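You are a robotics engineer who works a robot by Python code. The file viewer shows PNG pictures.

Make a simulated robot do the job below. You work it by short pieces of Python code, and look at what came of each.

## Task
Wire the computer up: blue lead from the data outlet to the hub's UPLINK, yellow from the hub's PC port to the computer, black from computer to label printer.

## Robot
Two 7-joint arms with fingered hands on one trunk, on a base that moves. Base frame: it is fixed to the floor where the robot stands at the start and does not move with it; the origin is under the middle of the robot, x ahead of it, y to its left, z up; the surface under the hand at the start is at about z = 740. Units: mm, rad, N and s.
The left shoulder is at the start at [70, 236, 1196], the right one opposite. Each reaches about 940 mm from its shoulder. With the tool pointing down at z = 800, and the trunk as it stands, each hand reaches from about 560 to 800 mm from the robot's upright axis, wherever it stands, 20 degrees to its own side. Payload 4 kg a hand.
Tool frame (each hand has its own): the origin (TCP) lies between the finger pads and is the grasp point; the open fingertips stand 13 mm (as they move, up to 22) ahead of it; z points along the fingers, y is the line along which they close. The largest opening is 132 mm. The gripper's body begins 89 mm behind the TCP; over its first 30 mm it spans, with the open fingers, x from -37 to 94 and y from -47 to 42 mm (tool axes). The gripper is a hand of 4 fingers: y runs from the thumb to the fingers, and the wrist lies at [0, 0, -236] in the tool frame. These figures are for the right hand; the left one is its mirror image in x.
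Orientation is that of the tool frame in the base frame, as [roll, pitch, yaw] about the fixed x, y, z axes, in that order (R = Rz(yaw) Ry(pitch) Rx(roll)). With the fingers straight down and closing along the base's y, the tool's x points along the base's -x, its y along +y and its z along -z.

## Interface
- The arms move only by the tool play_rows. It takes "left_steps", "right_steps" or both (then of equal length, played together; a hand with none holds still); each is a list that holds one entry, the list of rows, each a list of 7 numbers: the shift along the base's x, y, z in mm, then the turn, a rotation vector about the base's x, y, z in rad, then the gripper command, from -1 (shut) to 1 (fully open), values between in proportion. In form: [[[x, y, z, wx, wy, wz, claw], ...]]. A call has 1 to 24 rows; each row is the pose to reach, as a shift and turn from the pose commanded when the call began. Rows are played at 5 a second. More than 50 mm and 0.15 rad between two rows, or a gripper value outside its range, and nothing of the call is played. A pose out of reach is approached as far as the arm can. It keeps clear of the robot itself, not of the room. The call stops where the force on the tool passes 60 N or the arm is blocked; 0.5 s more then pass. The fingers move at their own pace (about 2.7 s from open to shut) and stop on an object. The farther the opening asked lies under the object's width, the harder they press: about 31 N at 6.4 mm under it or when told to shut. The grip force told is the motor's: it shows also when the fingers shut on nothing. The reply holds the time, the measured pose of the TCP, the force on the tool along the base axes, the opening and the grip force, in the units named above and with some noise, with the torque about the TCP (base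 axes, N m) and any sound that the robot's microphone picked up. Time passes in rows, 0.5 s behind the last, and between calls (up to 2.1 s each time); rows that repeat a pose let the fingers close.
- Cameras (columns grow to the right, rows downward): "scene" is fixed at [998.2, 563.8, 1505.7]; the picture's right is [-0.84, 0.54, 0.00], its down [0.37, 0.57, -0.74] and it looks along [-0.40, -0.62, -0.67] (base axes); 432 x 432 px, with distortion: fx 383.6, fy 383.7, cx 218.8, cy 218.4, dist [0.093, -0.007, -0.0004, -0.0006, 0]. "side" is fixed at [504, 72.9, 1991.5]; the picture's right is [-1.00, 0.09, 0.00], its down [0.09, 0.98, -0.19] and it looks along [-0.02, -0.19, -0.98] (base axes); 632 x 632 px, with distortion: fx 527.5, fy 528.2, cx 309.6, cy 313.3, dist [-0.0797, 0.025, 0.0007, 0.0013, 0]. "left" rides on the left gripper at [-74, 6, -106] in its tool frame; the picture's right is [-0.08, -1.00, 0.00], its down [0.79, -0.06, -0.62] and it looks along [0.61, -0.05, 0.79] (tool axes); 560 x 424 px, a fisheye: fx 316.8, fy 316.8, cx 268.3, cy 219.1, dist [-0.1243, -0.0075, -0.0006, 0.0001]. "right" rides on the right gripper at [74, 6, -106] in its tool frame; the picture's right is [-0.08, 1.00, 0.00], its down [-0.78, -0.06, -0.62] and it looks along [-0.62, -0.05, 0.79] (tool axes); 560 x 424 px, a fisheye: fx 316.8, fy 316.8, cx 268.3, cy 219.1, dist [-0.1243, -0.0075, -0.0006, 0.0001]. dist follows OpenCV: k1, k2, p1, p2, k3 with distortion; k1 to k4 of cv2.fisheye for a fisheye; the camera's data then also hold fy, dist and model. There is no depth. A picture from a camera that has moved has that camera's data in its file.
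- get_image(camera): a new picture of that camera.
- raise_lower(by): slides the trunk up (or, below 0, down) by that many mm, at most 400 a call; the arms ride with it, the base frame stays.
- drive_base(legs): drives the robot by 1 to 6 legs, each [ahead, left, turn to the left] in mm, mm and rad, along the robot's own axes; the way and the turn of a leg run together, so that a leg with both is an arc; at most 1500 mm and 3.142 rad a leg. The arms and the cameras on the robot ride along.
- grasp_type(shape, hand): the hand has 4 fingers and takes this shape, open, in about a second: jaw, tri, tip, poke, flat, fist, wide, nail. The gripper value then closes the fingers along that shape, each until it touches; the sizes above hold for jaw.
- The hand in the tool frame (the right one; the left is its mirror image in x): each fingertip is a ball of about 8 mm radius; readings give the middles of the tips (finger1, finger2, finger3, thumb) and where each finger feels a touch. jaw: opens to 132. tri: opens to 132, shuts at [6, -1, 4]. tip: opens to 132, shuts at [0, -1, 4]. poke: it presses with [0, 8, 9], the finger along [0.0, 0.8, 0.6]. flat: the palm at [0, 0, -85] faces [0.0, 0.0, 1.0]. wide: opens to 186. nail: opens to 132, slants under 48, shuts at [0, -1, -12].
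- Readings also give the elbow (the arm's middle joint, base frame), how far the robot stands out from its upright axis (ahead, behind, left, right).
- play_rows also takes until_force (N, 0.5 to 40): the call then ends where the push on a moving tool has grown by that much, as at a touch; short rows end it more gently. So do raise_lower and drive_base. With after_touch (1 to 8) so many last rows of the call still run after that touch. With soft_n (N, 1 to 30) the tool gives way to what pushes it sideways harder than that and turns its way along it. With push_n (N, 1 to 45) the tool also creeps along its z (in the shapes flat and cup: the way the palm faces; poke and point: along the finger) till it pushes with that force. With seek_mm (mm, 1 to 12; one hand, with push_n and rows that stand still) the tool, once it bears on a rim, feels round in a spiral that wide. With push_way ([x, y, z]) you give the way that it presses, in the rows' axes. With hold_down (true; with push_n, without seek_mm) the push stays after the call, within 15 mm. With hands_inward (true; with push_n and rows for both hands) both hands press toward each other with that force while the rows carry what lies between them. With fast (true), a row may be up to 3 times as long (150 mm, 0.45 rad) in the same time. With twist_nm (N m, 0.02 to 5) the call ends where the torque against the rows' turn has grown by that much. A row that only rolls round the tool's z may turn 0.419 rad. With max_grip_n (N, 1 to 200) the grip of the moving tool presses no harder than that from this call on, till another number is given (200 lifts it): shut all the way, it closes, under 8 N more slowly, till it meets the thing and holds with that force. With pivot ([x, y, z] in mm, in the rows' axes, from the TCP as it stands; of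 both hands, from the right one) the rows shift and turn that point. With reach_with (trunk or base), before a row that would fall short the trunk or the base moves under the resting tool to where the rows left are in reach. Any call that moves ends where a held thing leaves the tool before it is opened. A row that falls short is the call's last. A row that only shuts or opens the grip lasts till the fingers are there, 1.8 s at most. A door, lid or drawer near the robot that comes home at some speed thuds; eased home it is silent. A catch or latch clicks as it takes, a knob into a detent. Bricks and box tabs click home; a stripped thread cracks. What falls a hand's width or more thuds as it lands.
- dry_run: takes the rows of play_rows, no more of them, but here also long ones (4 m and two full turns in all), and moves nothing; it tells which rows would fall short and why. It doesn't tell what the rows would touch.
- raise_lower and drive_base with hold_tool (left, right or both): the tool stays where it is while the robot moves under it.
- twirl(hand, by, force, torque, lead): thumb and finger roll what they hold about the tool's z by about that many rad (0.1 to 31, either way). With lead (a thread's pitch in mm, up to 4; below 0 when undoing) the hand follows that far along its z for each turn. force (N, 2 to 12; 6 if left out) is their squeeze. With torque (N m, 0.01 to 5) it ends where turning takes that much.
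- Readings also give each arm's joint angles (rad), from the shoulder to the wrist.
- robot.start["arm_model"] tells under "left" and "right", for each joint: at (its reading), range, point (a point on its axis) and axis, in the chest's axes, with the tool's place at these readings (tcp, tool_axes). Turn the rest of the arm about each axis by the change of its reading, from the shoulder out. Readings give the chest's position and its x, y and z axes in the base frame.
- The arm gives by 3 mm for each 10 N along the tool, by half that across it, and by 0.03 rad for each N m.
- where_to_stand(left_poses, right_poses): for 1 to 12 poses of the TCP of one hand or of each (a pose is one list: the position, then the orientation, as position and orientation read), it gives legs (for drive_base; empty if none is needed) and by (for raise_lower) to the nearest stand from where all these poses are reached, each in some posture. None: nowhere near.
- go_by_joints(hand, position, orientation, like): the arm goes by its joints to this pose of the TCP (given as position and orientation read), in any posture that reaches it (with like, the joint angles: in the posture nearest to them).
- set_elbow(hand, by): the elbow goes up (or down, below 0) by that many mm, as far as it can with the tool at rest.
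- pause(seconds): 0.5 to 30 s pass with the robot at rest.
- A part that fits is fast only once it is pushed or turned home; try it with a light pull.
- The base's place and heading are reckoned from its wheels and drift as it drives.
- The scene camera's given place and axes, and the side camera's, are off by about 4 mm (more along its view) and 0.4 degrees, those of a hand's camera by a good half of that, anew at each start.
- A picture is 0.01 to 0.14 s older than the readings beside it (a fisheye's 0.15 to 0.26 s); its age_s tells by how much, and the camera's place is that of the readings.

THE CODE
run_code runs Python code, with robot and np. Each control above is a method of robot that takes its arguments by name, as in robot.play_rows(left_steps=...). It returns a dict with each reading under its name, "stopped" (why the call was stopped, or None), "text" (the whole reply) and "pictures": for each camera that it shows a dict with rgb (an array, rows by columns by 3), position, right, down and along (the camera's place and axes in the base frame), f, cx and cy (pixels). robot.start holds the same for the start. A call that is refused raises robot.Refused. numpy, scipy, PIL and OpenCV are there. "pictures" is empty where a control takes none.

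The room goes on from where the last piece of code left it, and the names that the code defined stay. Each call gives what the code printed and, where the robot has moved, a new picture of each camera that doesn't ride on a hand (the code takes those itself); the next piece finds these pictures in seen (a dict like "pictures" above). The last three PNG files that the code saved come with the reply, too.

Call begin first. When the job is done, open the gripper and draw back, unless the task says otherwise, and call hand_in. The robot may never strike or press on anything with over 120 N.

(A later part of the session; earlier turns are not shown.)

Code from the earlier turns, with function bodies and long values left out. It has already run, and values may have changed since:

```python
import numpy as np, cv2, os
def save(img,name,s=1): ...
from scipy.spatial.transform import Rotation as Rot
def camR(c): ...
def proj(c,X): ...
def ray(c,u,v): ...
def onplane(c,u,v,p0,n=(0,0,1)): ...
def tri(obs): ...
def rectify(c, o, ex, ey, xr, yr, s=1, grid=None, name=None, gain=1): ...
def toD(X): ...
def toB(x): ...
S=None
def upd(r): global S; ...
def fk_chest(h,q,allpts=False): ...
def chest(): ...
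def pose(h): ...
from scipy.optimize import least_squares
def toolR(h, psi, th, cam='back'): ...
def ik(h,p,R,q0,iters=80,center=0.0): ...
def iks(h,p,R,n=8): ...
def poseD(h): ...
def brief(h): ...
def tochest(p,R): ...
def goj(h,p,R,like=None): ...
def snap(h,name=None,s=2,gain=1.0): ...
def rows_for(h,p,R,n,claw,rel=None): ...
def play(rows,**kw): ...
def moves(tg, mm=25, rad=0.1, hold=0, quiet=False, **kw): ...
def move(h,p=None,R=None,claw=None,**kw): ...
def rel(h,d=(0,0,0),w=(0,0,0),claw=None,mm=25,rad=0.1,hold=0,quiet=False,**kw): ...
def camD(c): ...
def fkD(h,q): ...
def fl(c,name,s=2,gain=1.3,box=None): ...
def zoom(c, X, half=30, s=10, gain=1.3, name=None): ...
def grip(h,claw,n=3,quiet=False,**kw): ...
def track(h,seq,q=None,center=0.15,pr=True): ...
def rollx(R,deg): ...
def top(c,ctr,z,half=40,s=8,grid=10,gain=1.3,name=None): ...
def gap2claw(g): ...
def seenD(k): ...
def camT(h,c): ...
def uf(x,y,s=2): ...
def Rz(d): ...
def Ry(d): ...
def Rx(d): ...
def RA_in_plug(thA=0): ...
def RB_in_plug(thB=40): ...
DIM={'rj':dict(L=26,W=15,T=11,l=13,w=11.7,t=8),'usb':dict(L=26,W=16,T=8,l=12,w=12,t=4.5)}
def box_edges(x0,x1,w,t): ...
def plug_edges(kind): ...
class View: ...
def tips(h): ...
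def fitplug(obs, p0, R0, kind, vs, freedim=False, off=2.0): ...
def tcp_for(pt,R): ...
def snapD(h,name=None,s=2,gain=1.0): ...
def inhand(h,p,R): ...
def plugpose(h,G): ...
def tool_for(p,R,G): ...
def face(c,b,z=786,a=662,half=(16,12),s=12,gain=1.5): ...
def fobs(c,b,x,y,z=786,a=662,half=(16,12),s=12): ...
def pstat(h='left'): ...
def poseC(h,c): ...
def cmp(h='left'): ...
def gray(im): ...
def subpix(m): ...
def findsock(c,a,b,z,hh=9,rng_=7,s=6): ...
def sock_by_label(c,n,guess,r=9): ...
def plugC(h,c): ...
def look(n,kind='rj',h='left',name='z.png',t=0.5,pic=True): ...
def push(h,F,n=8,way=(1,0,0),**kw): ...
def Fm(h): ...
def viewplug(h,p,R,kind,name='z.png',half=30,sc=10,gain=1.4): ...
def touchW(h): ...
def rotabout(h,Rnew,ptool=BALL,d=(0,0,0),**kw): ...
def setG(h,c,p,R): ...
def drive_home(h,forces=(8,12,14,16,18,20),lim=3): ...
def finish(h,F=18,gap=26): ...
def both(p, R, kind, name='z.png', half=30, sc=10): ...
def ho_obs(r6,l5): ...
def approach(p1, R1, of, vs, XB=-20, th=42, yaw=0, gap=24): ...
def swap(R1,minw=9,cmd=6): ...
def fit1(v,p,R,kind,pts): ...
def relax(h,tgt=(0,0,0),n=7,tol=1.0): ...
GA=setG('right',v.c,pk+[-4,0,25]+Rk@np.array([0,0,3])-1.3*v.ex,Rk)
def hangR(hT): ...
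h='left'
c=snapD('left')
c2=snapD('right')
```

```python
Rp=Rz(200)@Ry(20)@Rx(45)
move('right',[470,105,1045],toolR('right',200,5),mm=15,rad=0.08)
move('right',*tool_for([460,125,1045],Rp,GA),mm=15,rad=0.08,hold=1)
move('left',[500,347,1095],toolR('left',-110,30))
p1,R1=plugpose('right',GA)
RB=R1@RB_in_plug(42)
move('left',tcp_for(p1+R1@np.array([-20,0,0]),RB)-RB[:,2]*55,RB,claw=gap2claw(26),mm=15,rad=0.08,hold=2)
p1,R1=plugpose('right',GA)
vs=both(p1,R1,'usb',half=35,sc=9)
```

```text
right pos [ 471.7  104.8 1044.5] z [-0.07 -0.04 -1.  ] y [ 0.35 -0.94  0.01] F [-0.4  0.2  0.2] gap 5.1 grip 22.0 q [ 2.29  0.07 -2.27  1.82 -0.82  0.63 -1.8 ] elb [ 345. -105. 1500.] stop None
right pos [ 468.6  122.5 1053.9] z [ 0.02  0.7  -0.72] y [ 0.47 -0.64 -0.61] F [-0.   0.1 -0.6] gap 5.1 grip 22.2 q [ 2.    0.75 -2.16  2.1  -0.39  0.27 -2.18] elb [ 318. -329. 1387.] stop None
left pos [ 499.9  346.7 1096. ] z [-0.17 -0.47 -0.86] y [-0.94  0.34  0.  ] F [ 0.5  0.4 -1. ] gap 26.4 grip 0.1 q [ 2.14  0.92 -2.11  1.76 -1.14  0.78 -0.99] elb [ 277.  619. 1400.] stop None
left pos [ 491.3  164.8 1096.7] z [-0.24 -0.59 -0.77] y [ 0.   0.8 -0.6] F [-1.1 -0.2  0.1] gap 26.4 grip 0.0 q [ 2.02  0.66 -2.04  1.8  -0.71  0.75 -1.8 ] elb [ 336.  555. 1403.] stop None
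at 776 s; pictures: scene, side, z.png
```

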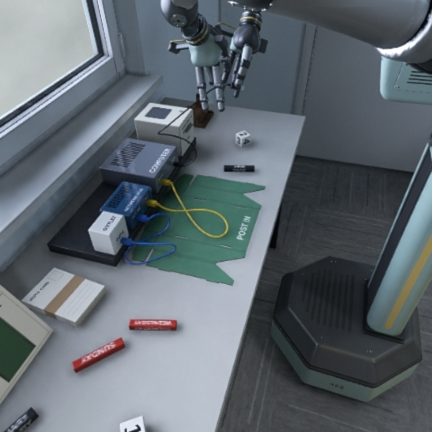

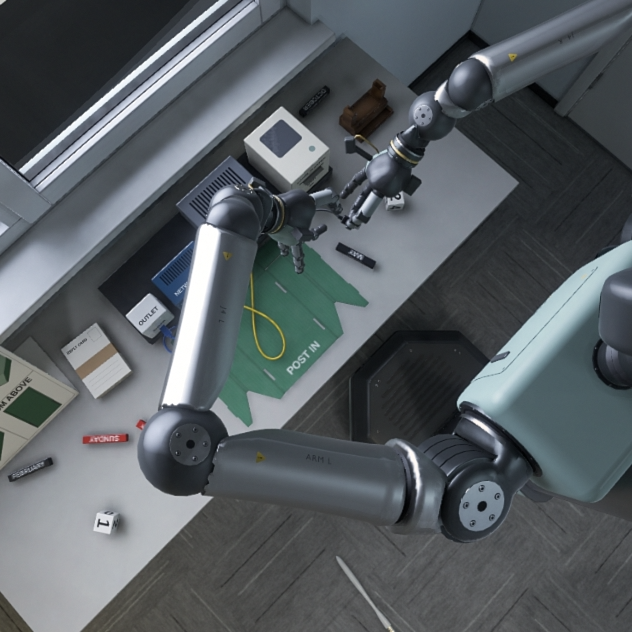

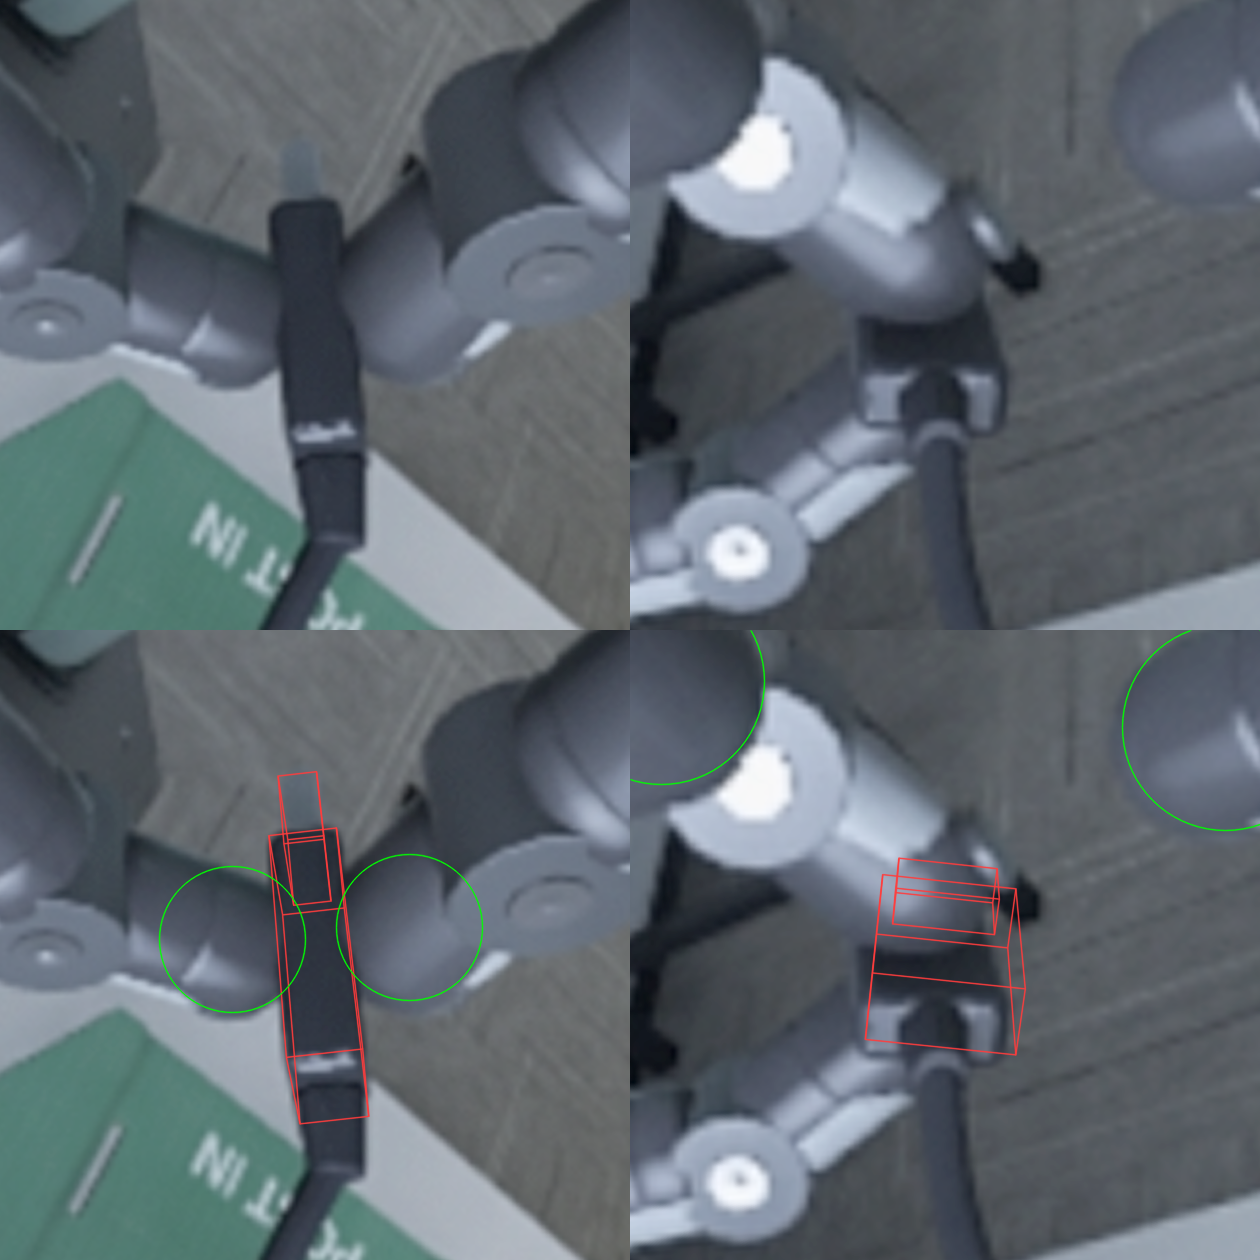

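```python
rel('left',RB[:,2]*22,mm=6,hold=3,until_force=2.5)
p1,R1=plugpose('right',GA)
vs=both(p1,R1,'usb',half=27,sc=12)
for i in (0,1):
    print([ (k,vs[i].px(p1+R1@np.array([k[0]*27.7,k[1]*7.75,k[2]*3.75])).round()) for k in ([(0,1,-1),(0,1,1),(-1,1,-1),(-1,1,1),(-1,-1,-1),(-1,-1,1)] if i==0 else [(-1,1,1),(-1,-1,1),(-1,-1,-1),(-1,1,-1),(0,-1,1)])])
```

```text
left pos [ 486.5  153.1 1078.9] z [-0.24 -0.59 -0.77] y [ 0.   0.8 -0.6] F [-0.3 -0.5 -0.6] gap 26.4 grip 0.1 q [ 1.98  0.65 -2.03  1.82 -0.69  0.7  -1.79] elb [ 344.  550. 1392.] stop None
[((0, 1, -1), array([262., 178.])), ((0, 1, 1), array([352., 167.])), ((-1, 1, -1), array([285., 473.])), ((-1, 1, 1), array([387., 462.])), ((-1, -1, -1), array([303., 562.])), ((-1, -1, 1), array([395., 552.]))]
[((-1, 1, 1), array([224., 348.])), ((-1, -1, 1), array([430., 371.])), ((-1, -1, -1), array([418., 462.])), ((-1, 1, -1), array([214., 440.])), ((0, -1, 1), array([418., 254.]))]
at 778 s; pictures: scene, side, z.png
```

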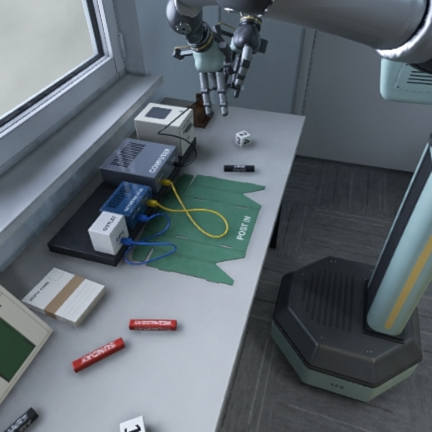

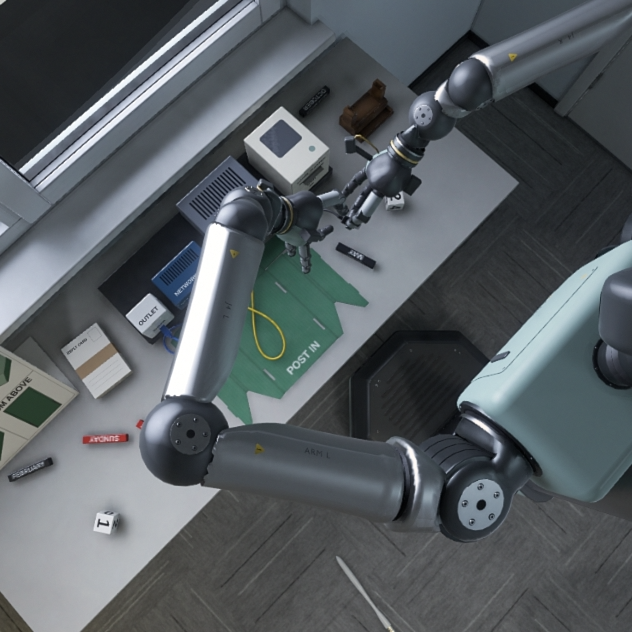

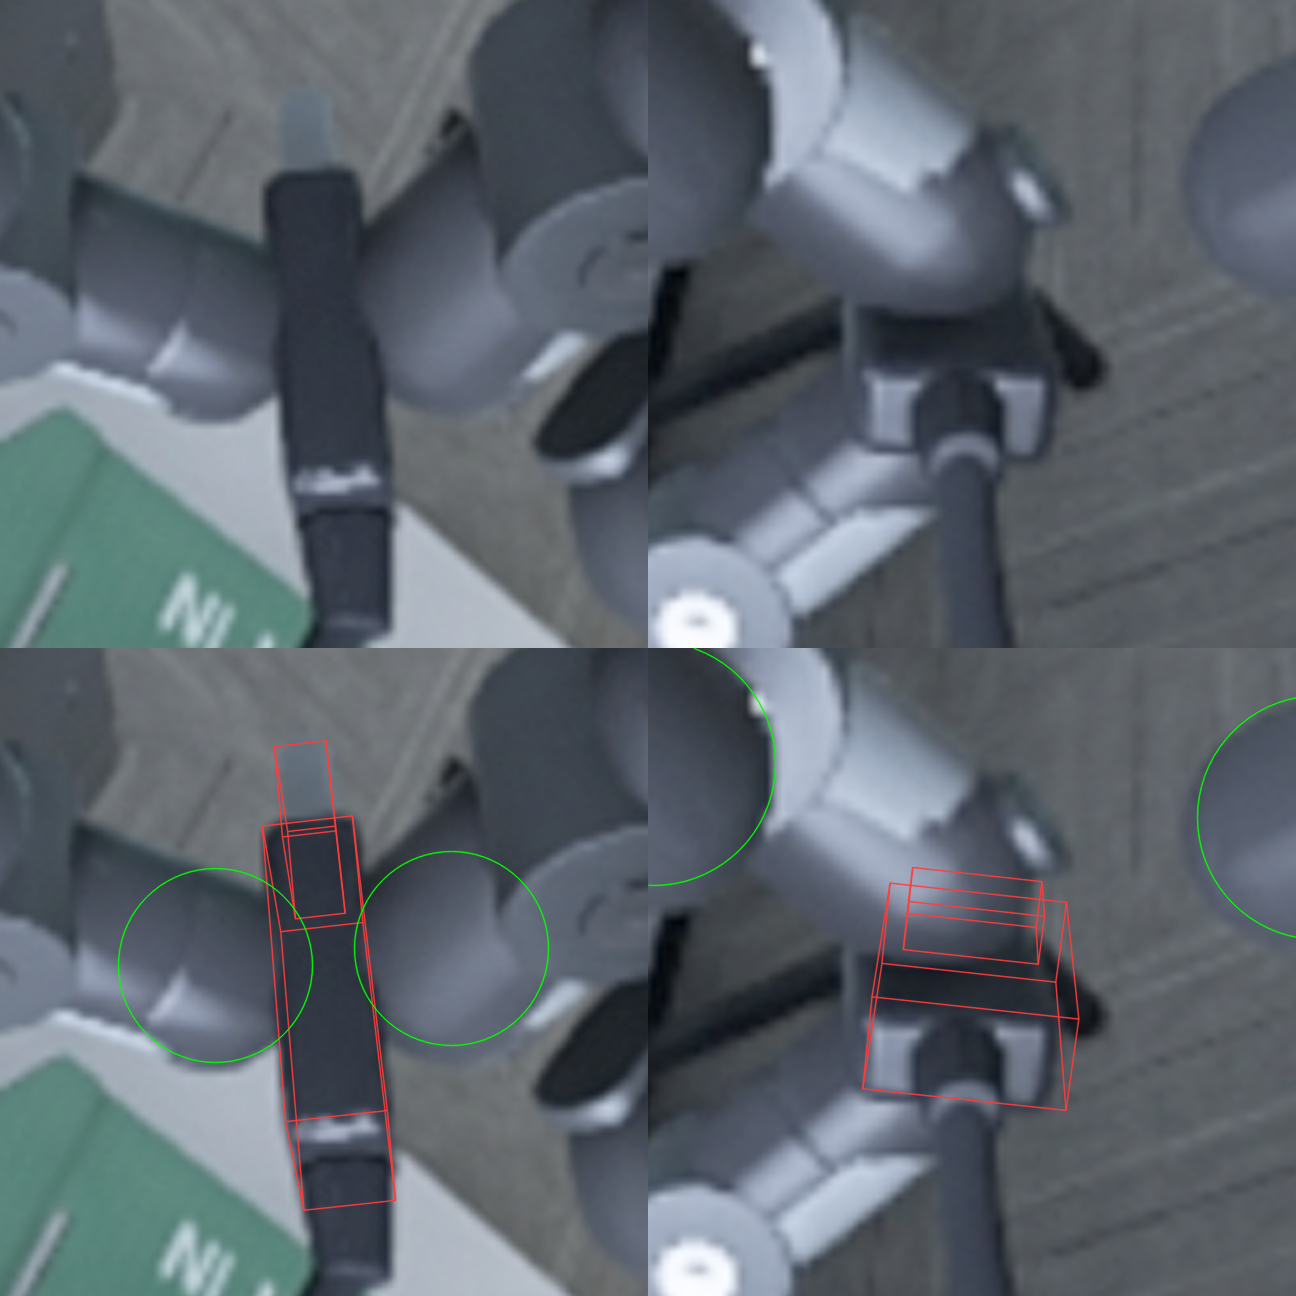

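```python
def fit_e(obs,edges,p0,R0,kind,vs,off=1.0):
    d0=DIM[kind]; dm=np.array([d0['L'],d0['W'],d0['T']],float)
    cor=lambda k: np.array([k[0]*dm[0],k[1]*dm[1]/2,k[2]*dm[2]/2])
    def f(x):
        R=R0@Rot.from_rotvec(x[3:6]).as_matrix(); p=p0+x[:3]; r=[]
        for i,k,px in obs: r+=list(((vs[i].px(p+R@cor(k))-px)/vs[i].sc+x[6+2*i:8+2*i])/0.35)
        for i,k1,k2,px in edges:
            a=vs[i].px(p+R@cor(k1))/vs[i].sc+x[6+2*i:8+2*i]; b=vs[i].px(p+R@cor(k2))/vs[i].sc+x[6+2*i:8+2*i]
            d=(b-a)/np.linalg.norm(b-a); q=np.array(px)/vs[i].sc-a; r.append((d[0]*q[1]-d[1]*q[0])/0.2)
        return np.r_[r,x[6:]/off,x[:3]/10,x[3:6]/np.array([0.04,0.1,0.3])]
    s=least_squares(f,np.zeros(10)); x=s.x
    print('dp',R0.T@x[:3],'rot',np.degrees(x[3:6]),'offs',x[6:],'res',s.fun[:-10].round(1))
    return p0+x[:3],R0@Rot.from_rotvec(x[3:6]).as_matrix(),x[6:]
obs=ho_obs([(264,180),(356,169),(287,475),(388,464),None,None],[(202,357),(409,366),(402,461),(205,451),None])
edges=[(1,(-1,1,1),(0,1,1),(195,302)),(1,(-1,-1,1),(0,-1,1),(384,292))]
p2,R2,of=fit_e(obs,edges,p1,R1,'usb',vs)
vs2=[View(v.c,p1-R1[:,0]*10,27,12) for v in vs]
vs2[0].draw(plug_edges('usb'),p2+of[0]*vs2[0].ex-of[1]*vs2[0].ey,R2); vs2[1].draw(plug_edges('usb'),p2+of[2]*vs2[1].ex-of[3]*vs2[1].ey,R2)
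save(np.hstack([v.im for v in vs2]),'z.png')
```

```text
dp [ 1.29  1.44 -0.11] rot [-2.83 -0.15  3.92] offs [ 0.81  1.1  -2.17  0.68] res [-0.1 -1.2 -0.6 -1.7  0.2  1.5  0.1  1.  -0.1  0.6 -0.5  0.2 -0.7 -0.8 -1.9  0.  -1.8 -0.5]
at 778 s; pictures: z.png
```

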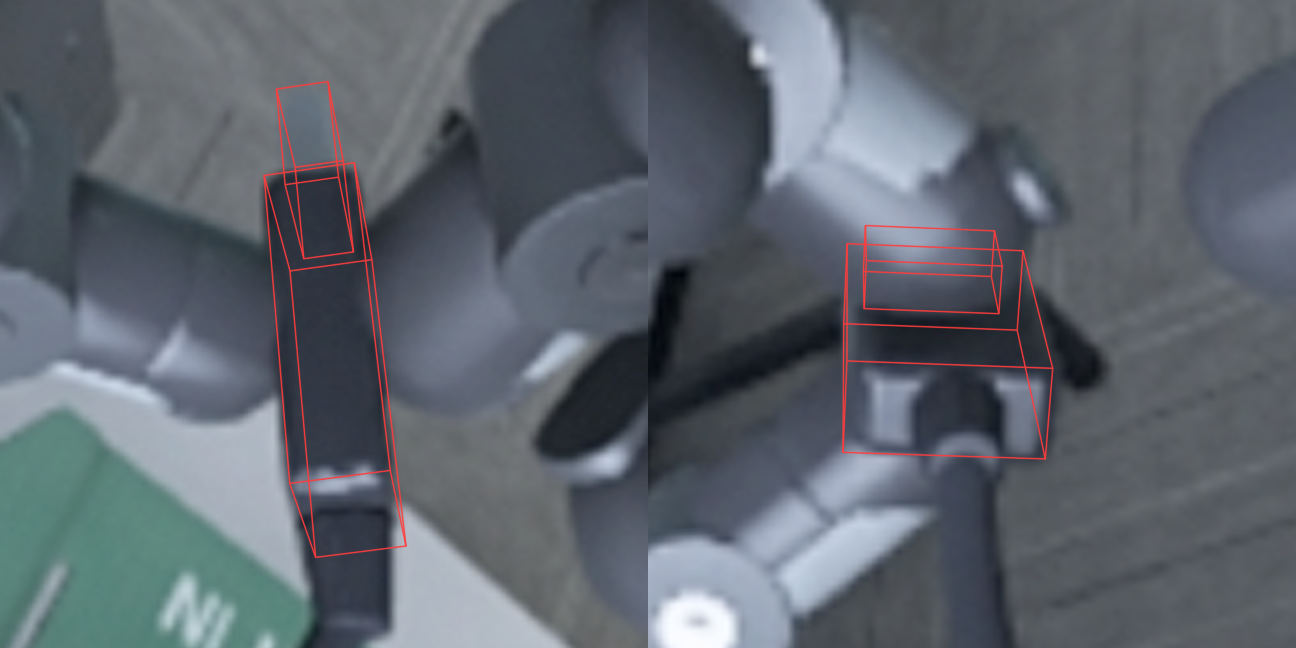

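```python
obs=ho_obs([(264,178),(356,168),(287,475),(388,464),None,None],[(204,360),(410,368),(402,463),(203,453),None])
edges=[(1,(-1,1,1),(0,1,1),(195,302)),(1,(-1,-1,1),(0,-1,1),(384,292)),(0,(-1,1,1),(-1,-1,1),(394,515)),(0,(-1,1,-1),(-1,-1,-1),(298,530))]
p2,R2,of=fit_e(obs,edges,p1,R1,'usb',vs)
ims=[]
for yaw in (0,3,6):
    RR=R2@Rz(yaw); pp=p2+R2@np.array([-27.7,0,0])+RR@np.array([27.7,0,0])
    v=View(vs[1].c,p1-R1[:,0]*10,18,12,gain=1.8); v.draw(plug_edges('usb'),pp+of[2]*v.ex-of[3]*v.ey,RR); ims.append(v.im)
save(np.hstack(ims),'z.png')
```

```text
dp [1.05 1.78 0.06] rot [-1.88 -0.64  4.27] offs [ 0.51  1.01 -1.95  0.71] res [-0.2 -1.3 -0.5 -1.6 -0.5  1.6 -0.5  1.4 -0.4  0.1 -0.5  0.6 -0.8 -0.5 -1.6 -0.3 -2.  -0.3 -0.   0.9]
at 778 s; pictures: z.png
```

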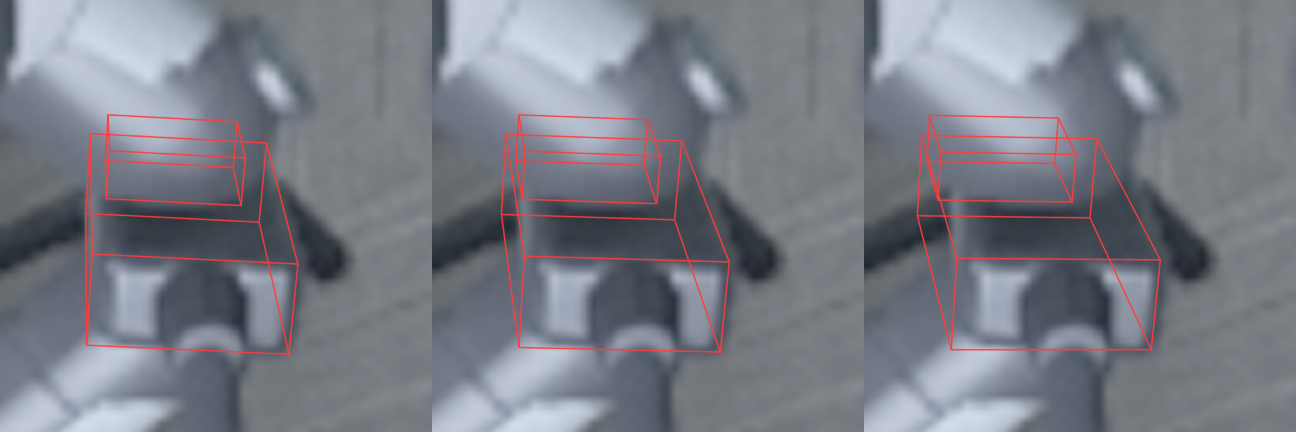

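```python
GA=setG('right',vs[0].c,p2+of[0]*vs[0].ex-of[1]*vs[0].ey,R2)
pl=approach(p2,R2,of,vs,XB=-22,th=42,yaw=-1,gap=24)
vs3=both(pl,R2,'usb',half=30,sc=10)
ph,Rh=poseC('left',vs3[1].c)
print([ (R2.T@(ph+Rh@t-pl)).round(1) for t in np.array(S['left_fingertips'])[[1,3]]], S.get('left_touch'))
```

```text
left pos [ 480.5  132.8 1057.3] z [-0.26 -0.59 -0.76] y [-0.06  0.8  -0.6 ] F [-0.5 -0.3 -0.9] gap 24.0 grip 0.1 q [ 1.92  0.61 -2.01  1.8  -0.67  0.67 -1.73] elb [ 358.  536. 1377.] stop None
[array([-26.3, -21.6,   2.7]), array([-23.8,  20.4,   1.9])] None
at 781 s; pictures: scene, side, z.png
```

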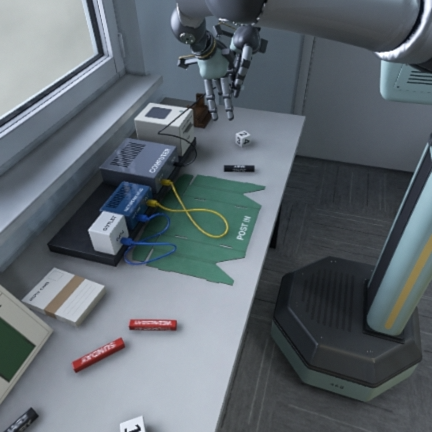

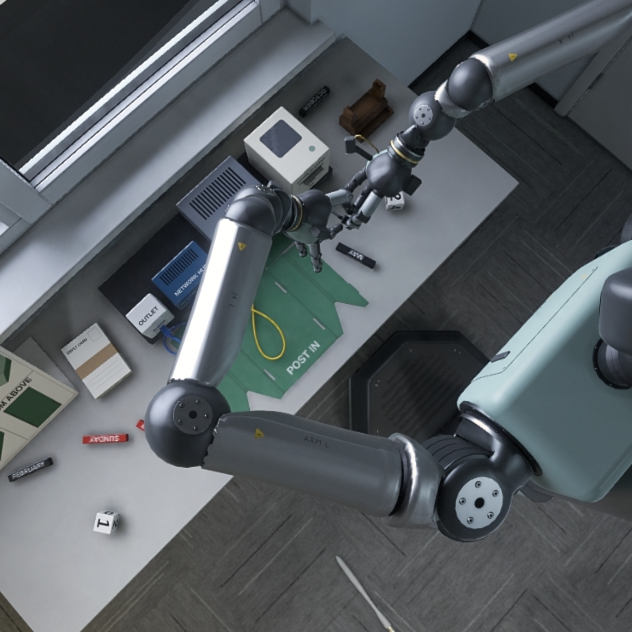

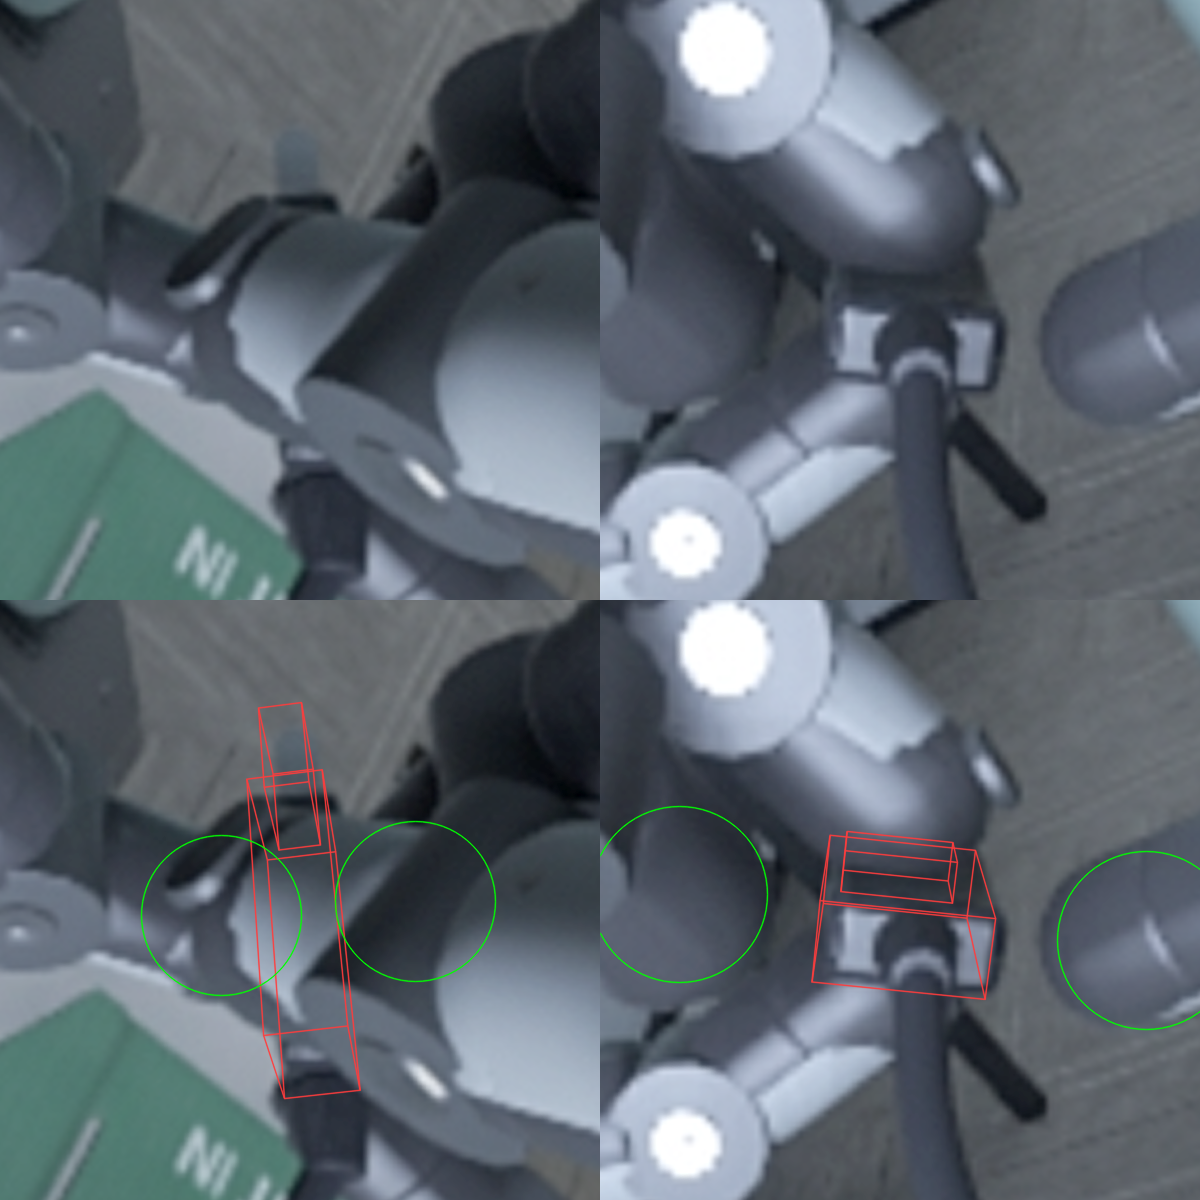

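```python
rel('left',R2@np.array([1.5,0,-1.8]),mm=2,hold=3,until_force=2.5)
cl=snapD('left'); cr=snapD('right')
pr,Rr=poseC('right',cr); pA=pr+Rr@GA[0]; RA=Rr@GA[1]
ph,Rh=poseC('left',cl)
vr=View(cr,pA-RA[:,0]*15,30,10,gain=1.7); raw=vr.im.copy(); vr.draw(plug_edges('usb'),pA,RA)
for t in np.array(S['left_fingertips'])[[1,3]]: vr.ball(ph+Rh@t,col=(0,255,0))
print([ (RA.T@(ph+Rh@t-pA)).round(1) for t in np.array(S['left_fingertips'])[[1,3]]], S.get('left_touch'))
vl=View(cl,pl-R2[:,0]*15,30,10,gain=1.5); raw2=vl.im.copy(); vl.draw(plug_edges('usb'),pl,R2)
for t in np.array(S['left_fingertips'])[[1,3]]: vl.ball(ph+Rh@t,col=(0,255,0))
print([ (R2.T@(ph+Rh@t-pl)).round(1) for t in np.array(S['left_fingertips'])[[1,3]]])
save(np.vstack([np.hstack([raw,raw2]),np.hstack([vr.im,vl.im])]),'z.png')
```

```text
left pos [ 481.1  131.1 1055.5] z [-0.26 -0.59 -0.76] y [-0.06  0.8  -0.6 ] F [ 0.4 -1.   0.9] gap 24.0 grip 0.0 q [ 1.91  0.6  -2.01  1.8  -0.66  0.67 -1.73] elb [ 358.  534. 1377.] stop None
[array([-24. , -18.7,  -1.1]), array([-21.5,  23.2,  -1.9])] None
[array([-24.6, -21. ,   0. ]), array([-22.1,  20.9,  -0.8])]
at 782 s; pictures: scene, side, z.png
```

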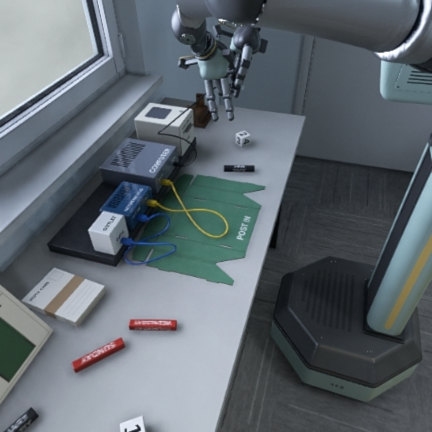

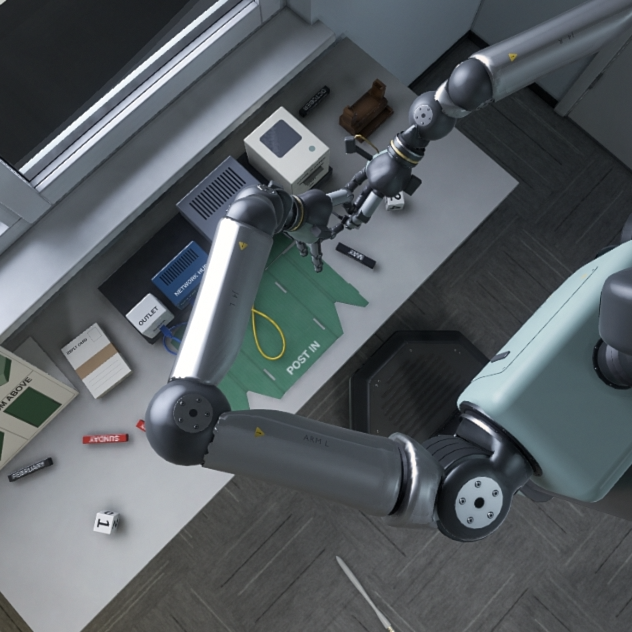

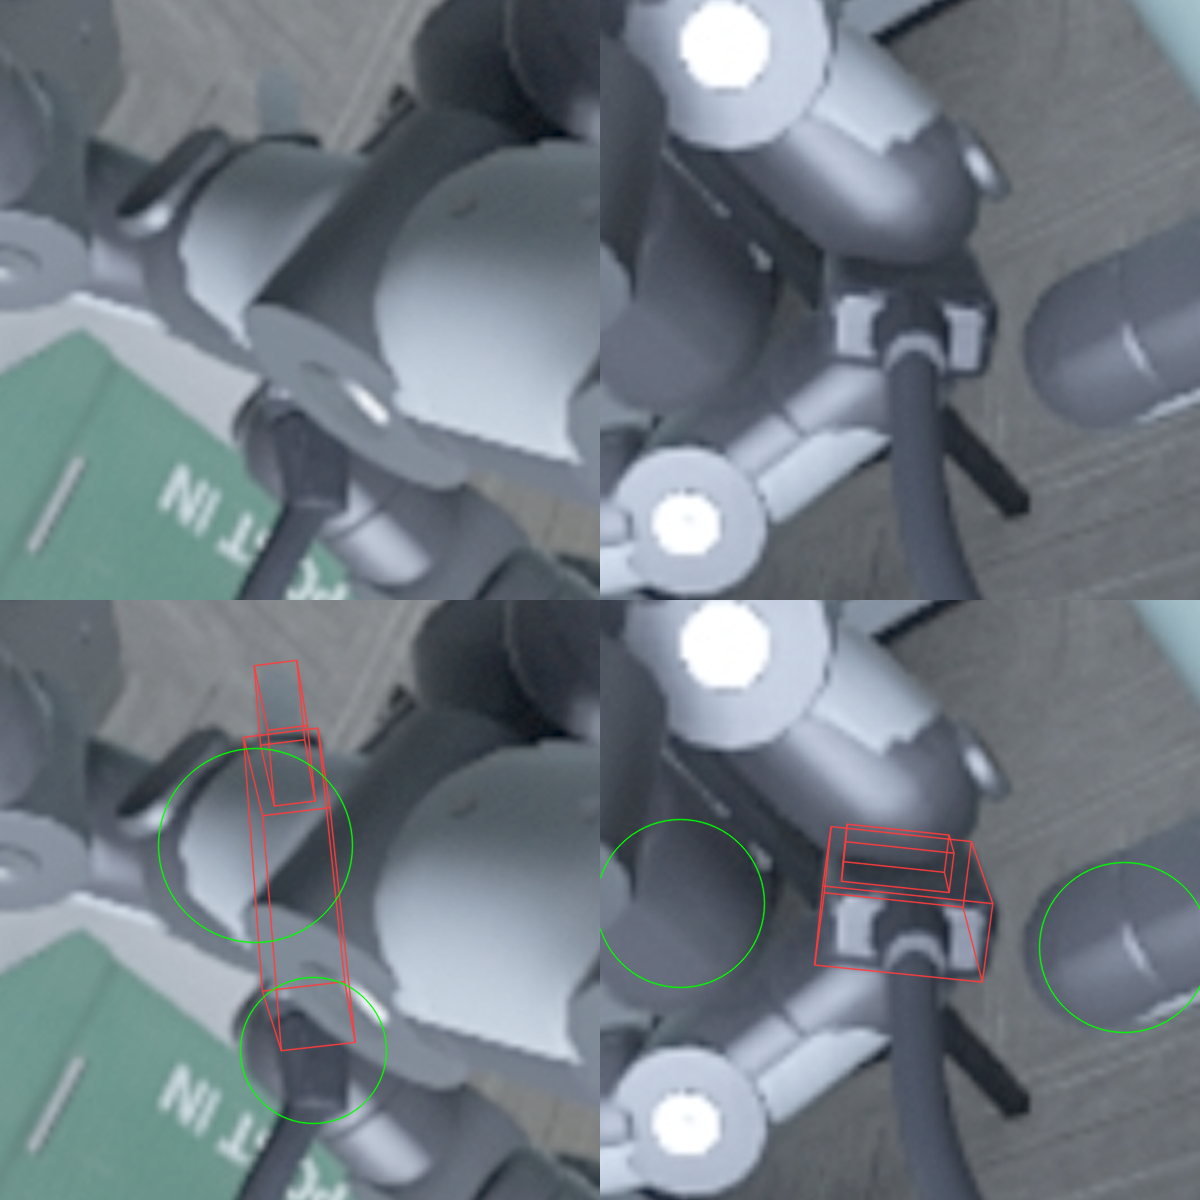

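```python
rel('left',R2@np.array([1.3,-0.9,0.3]),mm=2,hold=2,until_force=2.5)
grip('left',gap2claw(8),n=5,max_grip_n=6)
grip('left',gap2claw(8),n=4,max_grip_n=30)
print(toD(S['left_wrist_force']),toD(S['right_wrist_force']))
vs3=both(pl,R2,'usb',half=30,sc=10)
```

```text
left pos [ 479.1  130.8 1055.1] z [-0.26 -0.59 -0.76] y [-0.06  0.8  -0.6 ] F [ 0.2 -0.2  0.4] gap 24.0 grip 0.0 q [ 1.91  0.6  -2.01  1.81 -0.66  0.66 -1.72] elb [ 361.  535. 1375.] stop None
left claw -0.8787878787878788 gap 14.2 grip 6.3 [[-22.7, 81.9, 2.4], [-0.1, 14.4, 5.0], [23.3, 84.4, 1.3], [-0.1, -16.0, 2.9]] {'left_touch': [None, [-0.1, 8.1, 4.9], None, [-0.1, -8.1, 4.5]], 'right_touch': [None, [0.3, 4.9, 4.0], None, [-0.5, -3.3, 2.7]]} None
left claw -0.8787878787878788 gap 13.2 grip 25.1 [[-23.2, 78.3, 3.9], [0.1, 13.0, 4.8], [22.3, 77.8, 4.4], [0.6, -14.0, 1.2]] {'left_touch': [None, [-0.1, 7.6, 3.5], None, [0.3, -8.2, 3.1]], 'right_touch': [None, [-0.3, 5.2, 4.4], None, [1.1, -4.3, 3.8]]} None
[-0.65  0.16  0.  ] [0.96 1.28 1.2 ]
at 786 s; pictures: scene, side, z.png
```

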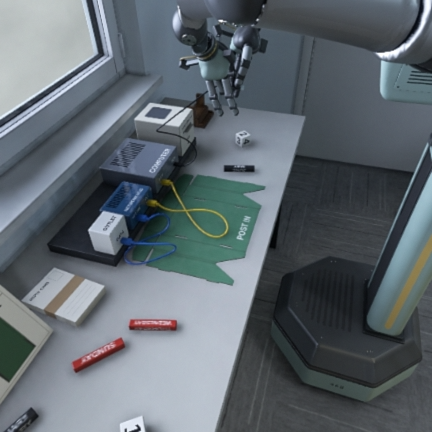

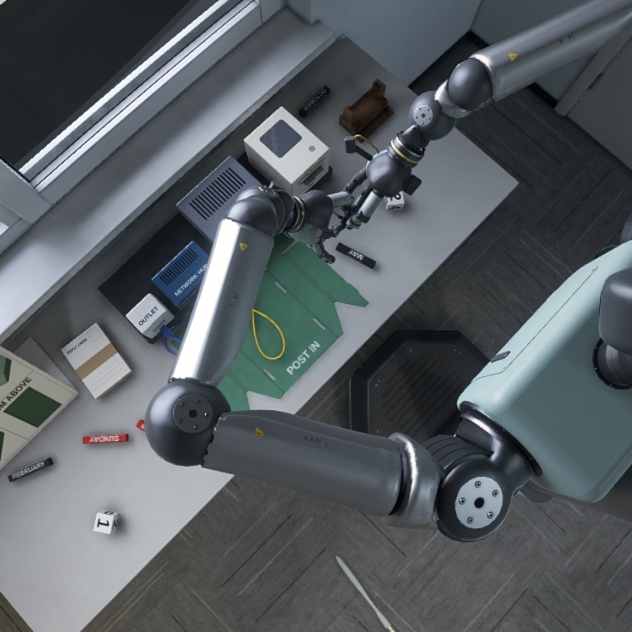

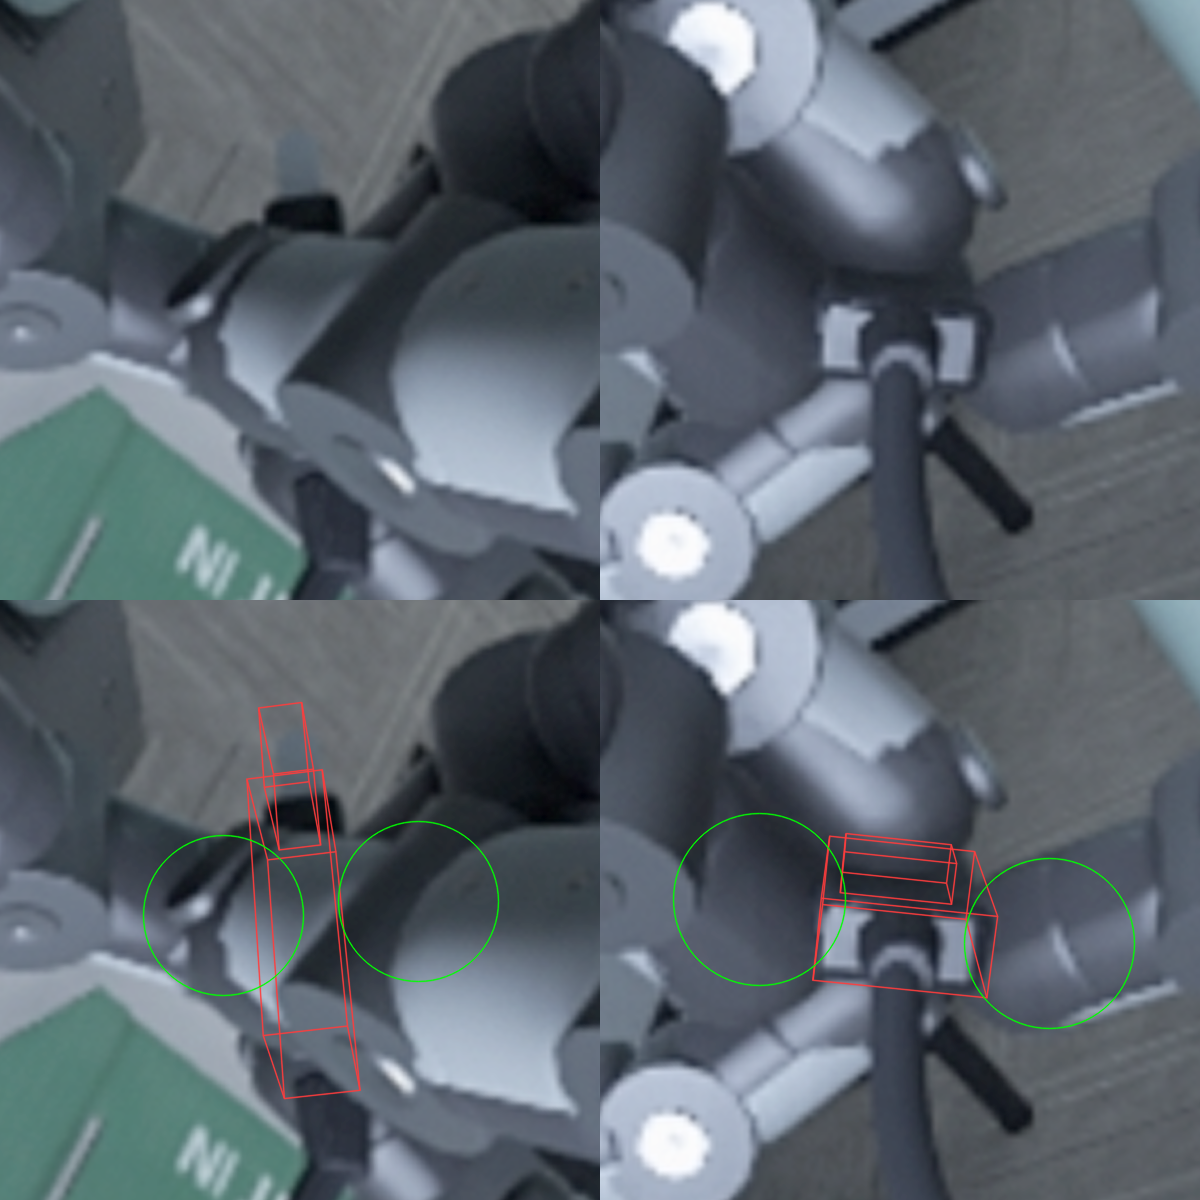

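```python
swap(R2,minw=9,cmd=8)
vs=both(pl,R2,'usb',half=30,sc=10)
for i in (0,1):
    print([ (k,vs[i].px(pl+R2@np.array([k[0]*27.7,k[1]*7.75,k[2]*3.75])).round()) for k in ([(0,1,-1),(0,1,1),(-1,1,-1),(-1,1,1),(-1,-1,-1),(-1,-1,1)] if i==0 else [(-1,1,1),(-1,-1,1),(-1,-1,-1),(-1,1,-1),(0,-1,1),(0,1,1)])])
```

```text
left claw -0.8787878787878788 gap 13.2 grip 24.9 [[-23.2, 78.3, 3.9], [0.1, 13.0, 4.8], [23.0, 76.7, 3.9], [0.6, -14.0, 1.2]] {'left_touch': [None, [-0.5, 7.5, 4.6], None, [-0.4, -7.4, 3.6]], 'right_touch': [None, [-0.2, 5.3, 5.0], None, [-0.4, -4.1, 3.2]]} None
right pos [ 457.9   72.8 1088.1] z [ 0.02  0.7  -0.72] y [ 0.47 -0.64 -0.61] F [-0.  -0.6  0.3] gap 25.6 grip 0.1 q [ 2.11  0.91 -2.17  2.17 -0.48  0.38 -2.22] elb [ 273. -367. 1391.] stop None
[[-23.2, 78.3, 3.9], [0.1, 13.0, 4.8], [23.0, 76.7, 3.9], [0.6, -14.0, 1.2]] 13.2 25.1 [None, [0.2, 8.7, 3.7], None, [-0.3, -8.6, 2.9]]
[((0, 1, -1), array([246., 185.])), ((0, 1, 1), array([322., 176.])), ((-1, 1, -1), array([271., 464.])), ((-1, 1, 1), array([351., 456.])), ((-1, -1, -1), array([286., 491.])), ((-1, -1, 1), array([359., 483.]))]
[((-1, 1, 1), array([221., 298.])), ((-1, -1, 1), array([397., 316.])), ((-1, -1, -1), array([387., 398.])), ((-1, 1, -1), array([213., 380.])), ((0, -1, 1), array([374., 251.])), ((0, 1, 1), array([229., 236.]))]
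at 792 s; pictures: scene, side, z.png
```

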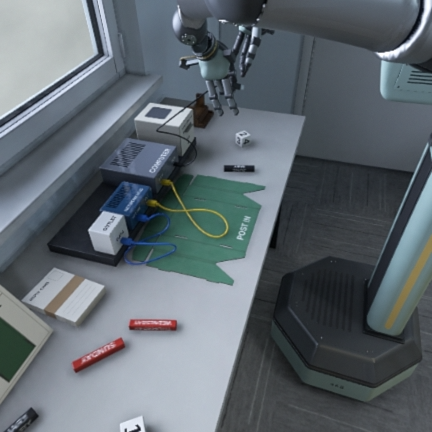

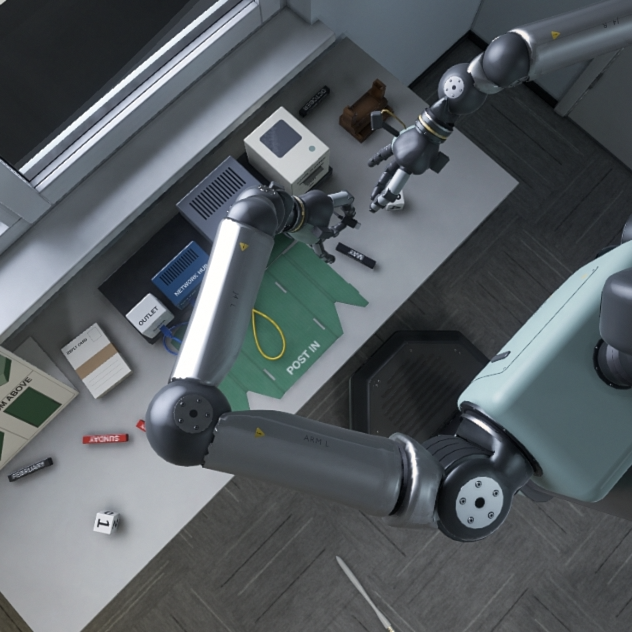

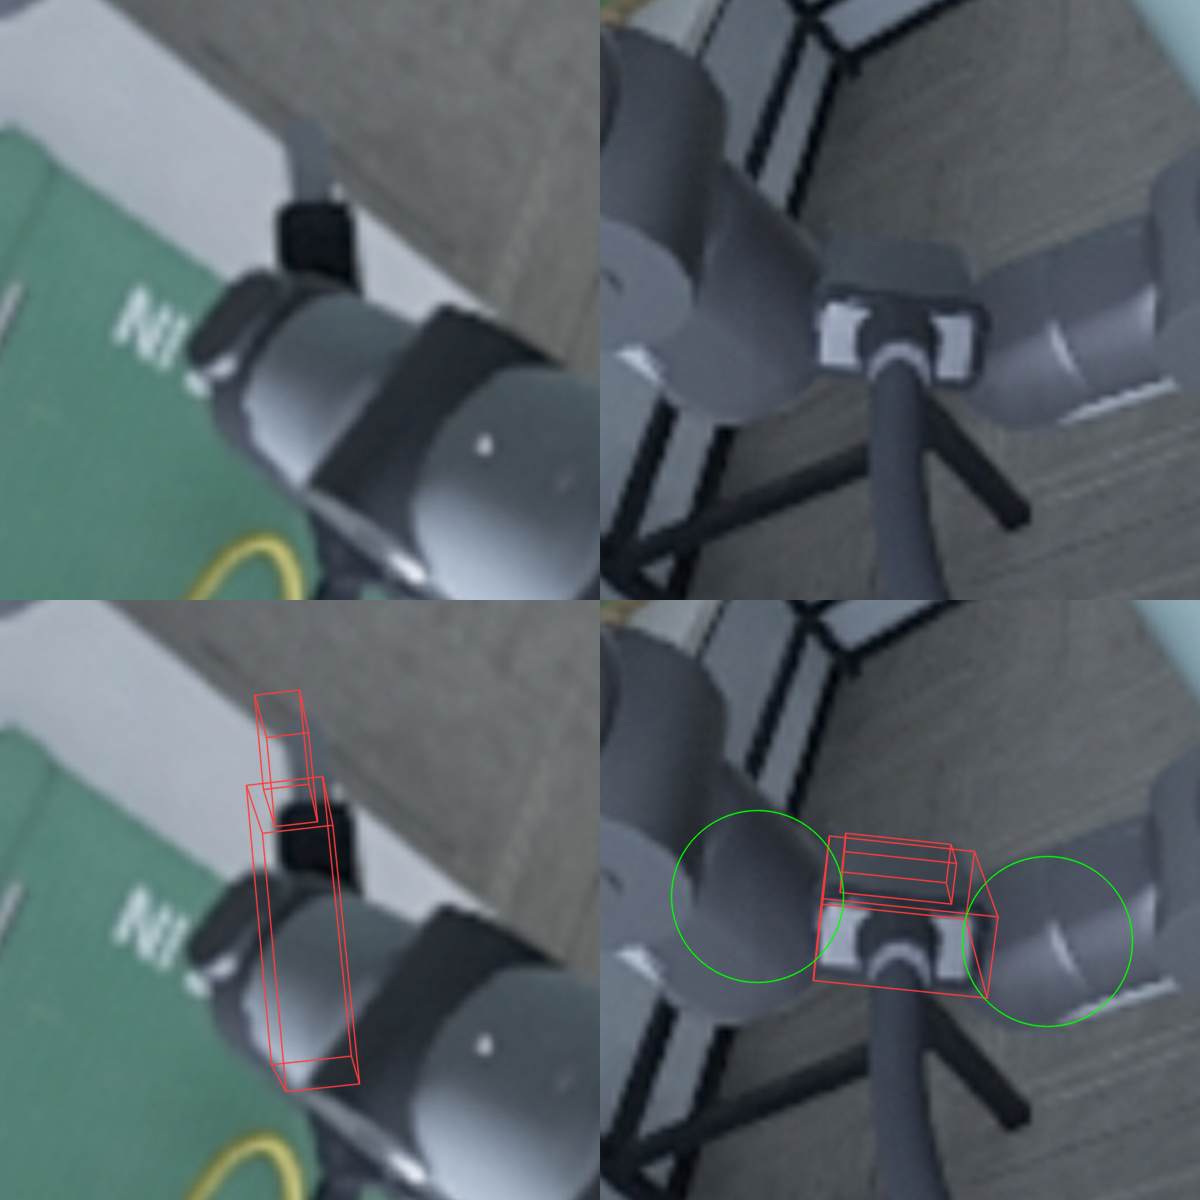

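```python
p3,R3=fit1(vs[1],pl,R2,'usb',[None,None,(224,229),(367,243),(213,291),(391,306),(208,375),(382,390)])
G=setG('left',vs[1].c,p3,R3); print(G)
p,R=poseD('right')
move('right',[440,-130,1130],toolR('right',140,15))
move('right',[400,-200,1130],toolR('right',70,10))
move('left',*tool_for([480,130,1030],Rz(-120)@Ry(10)@Rx(20),G),mm=12,rad=0.08)
move('left',*tool_for([500,110,1000],Rz(-80)@Ry(5)@Rx(5),G),mm=12,rad=0.08)
c=snapD('left'); fl(c,'l.png')
```

```text
dp [0.11 0.65 0.68] rot [-1.02 -0.15  0.1 ] rms 0.09240898265340719
(array([15.71, -2.62, 16.83]), array([[ 0.75, -0.03,  0.66],
       [-0.07, -1.  ,  0.04],
       [ 0.66, -0.08, -0.75]]))
right pos [ 440.4 -130.1 1129.7] z [-0.2   0.17 -0.97] y [-0.64 -0.77 -0.01] F [ 0.8 -0.1  0.1] gap 25.6 grip 0.1 q [ 2.43  0.82 -2.27  1.94 -1.31  0.76 -1.45] elb [ 249. -346. 1466.] stop None
right pos [ 400.3 -199.9 1128.9] z [ 0.06  0.17 -0.98] y [-0.94  0.34  0.  ] F [ 0.2  0.4 -0.1] gap 25.6 grip 0.1 q [ 2.6   1.24 -2.22  2.22 -1.48  0.49 -0.28] elb [ 151. -431. 1397.] stop None
left pos [ 490.   150.2 1037. ] z [-0.11 -0.55 -0.83] y [-0.76  0.58 -0.28] F [0.1 0.9 0.3] gap 13.2 grip 25.6 q [ 1.85  0.67 -1.92  1.9  -0.79  0.43 -0.93] elb [ 354.  554. 1359.] stop None
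left pos [ 495.4  131.8 1002.8] z [ 0.08 -0.59 -0.8 ] y [-0.99 -0.09 -0.04] F [-0.5 -0.5 -0.1] gap 13.3 grip 25.8 q [ 1.69  0.73 -1.83  2.01 -0.73  0.09 -0.18] elb [ 350.  573. 1314.] stop None
at 803 s; pictures: scene, side, l.png
```

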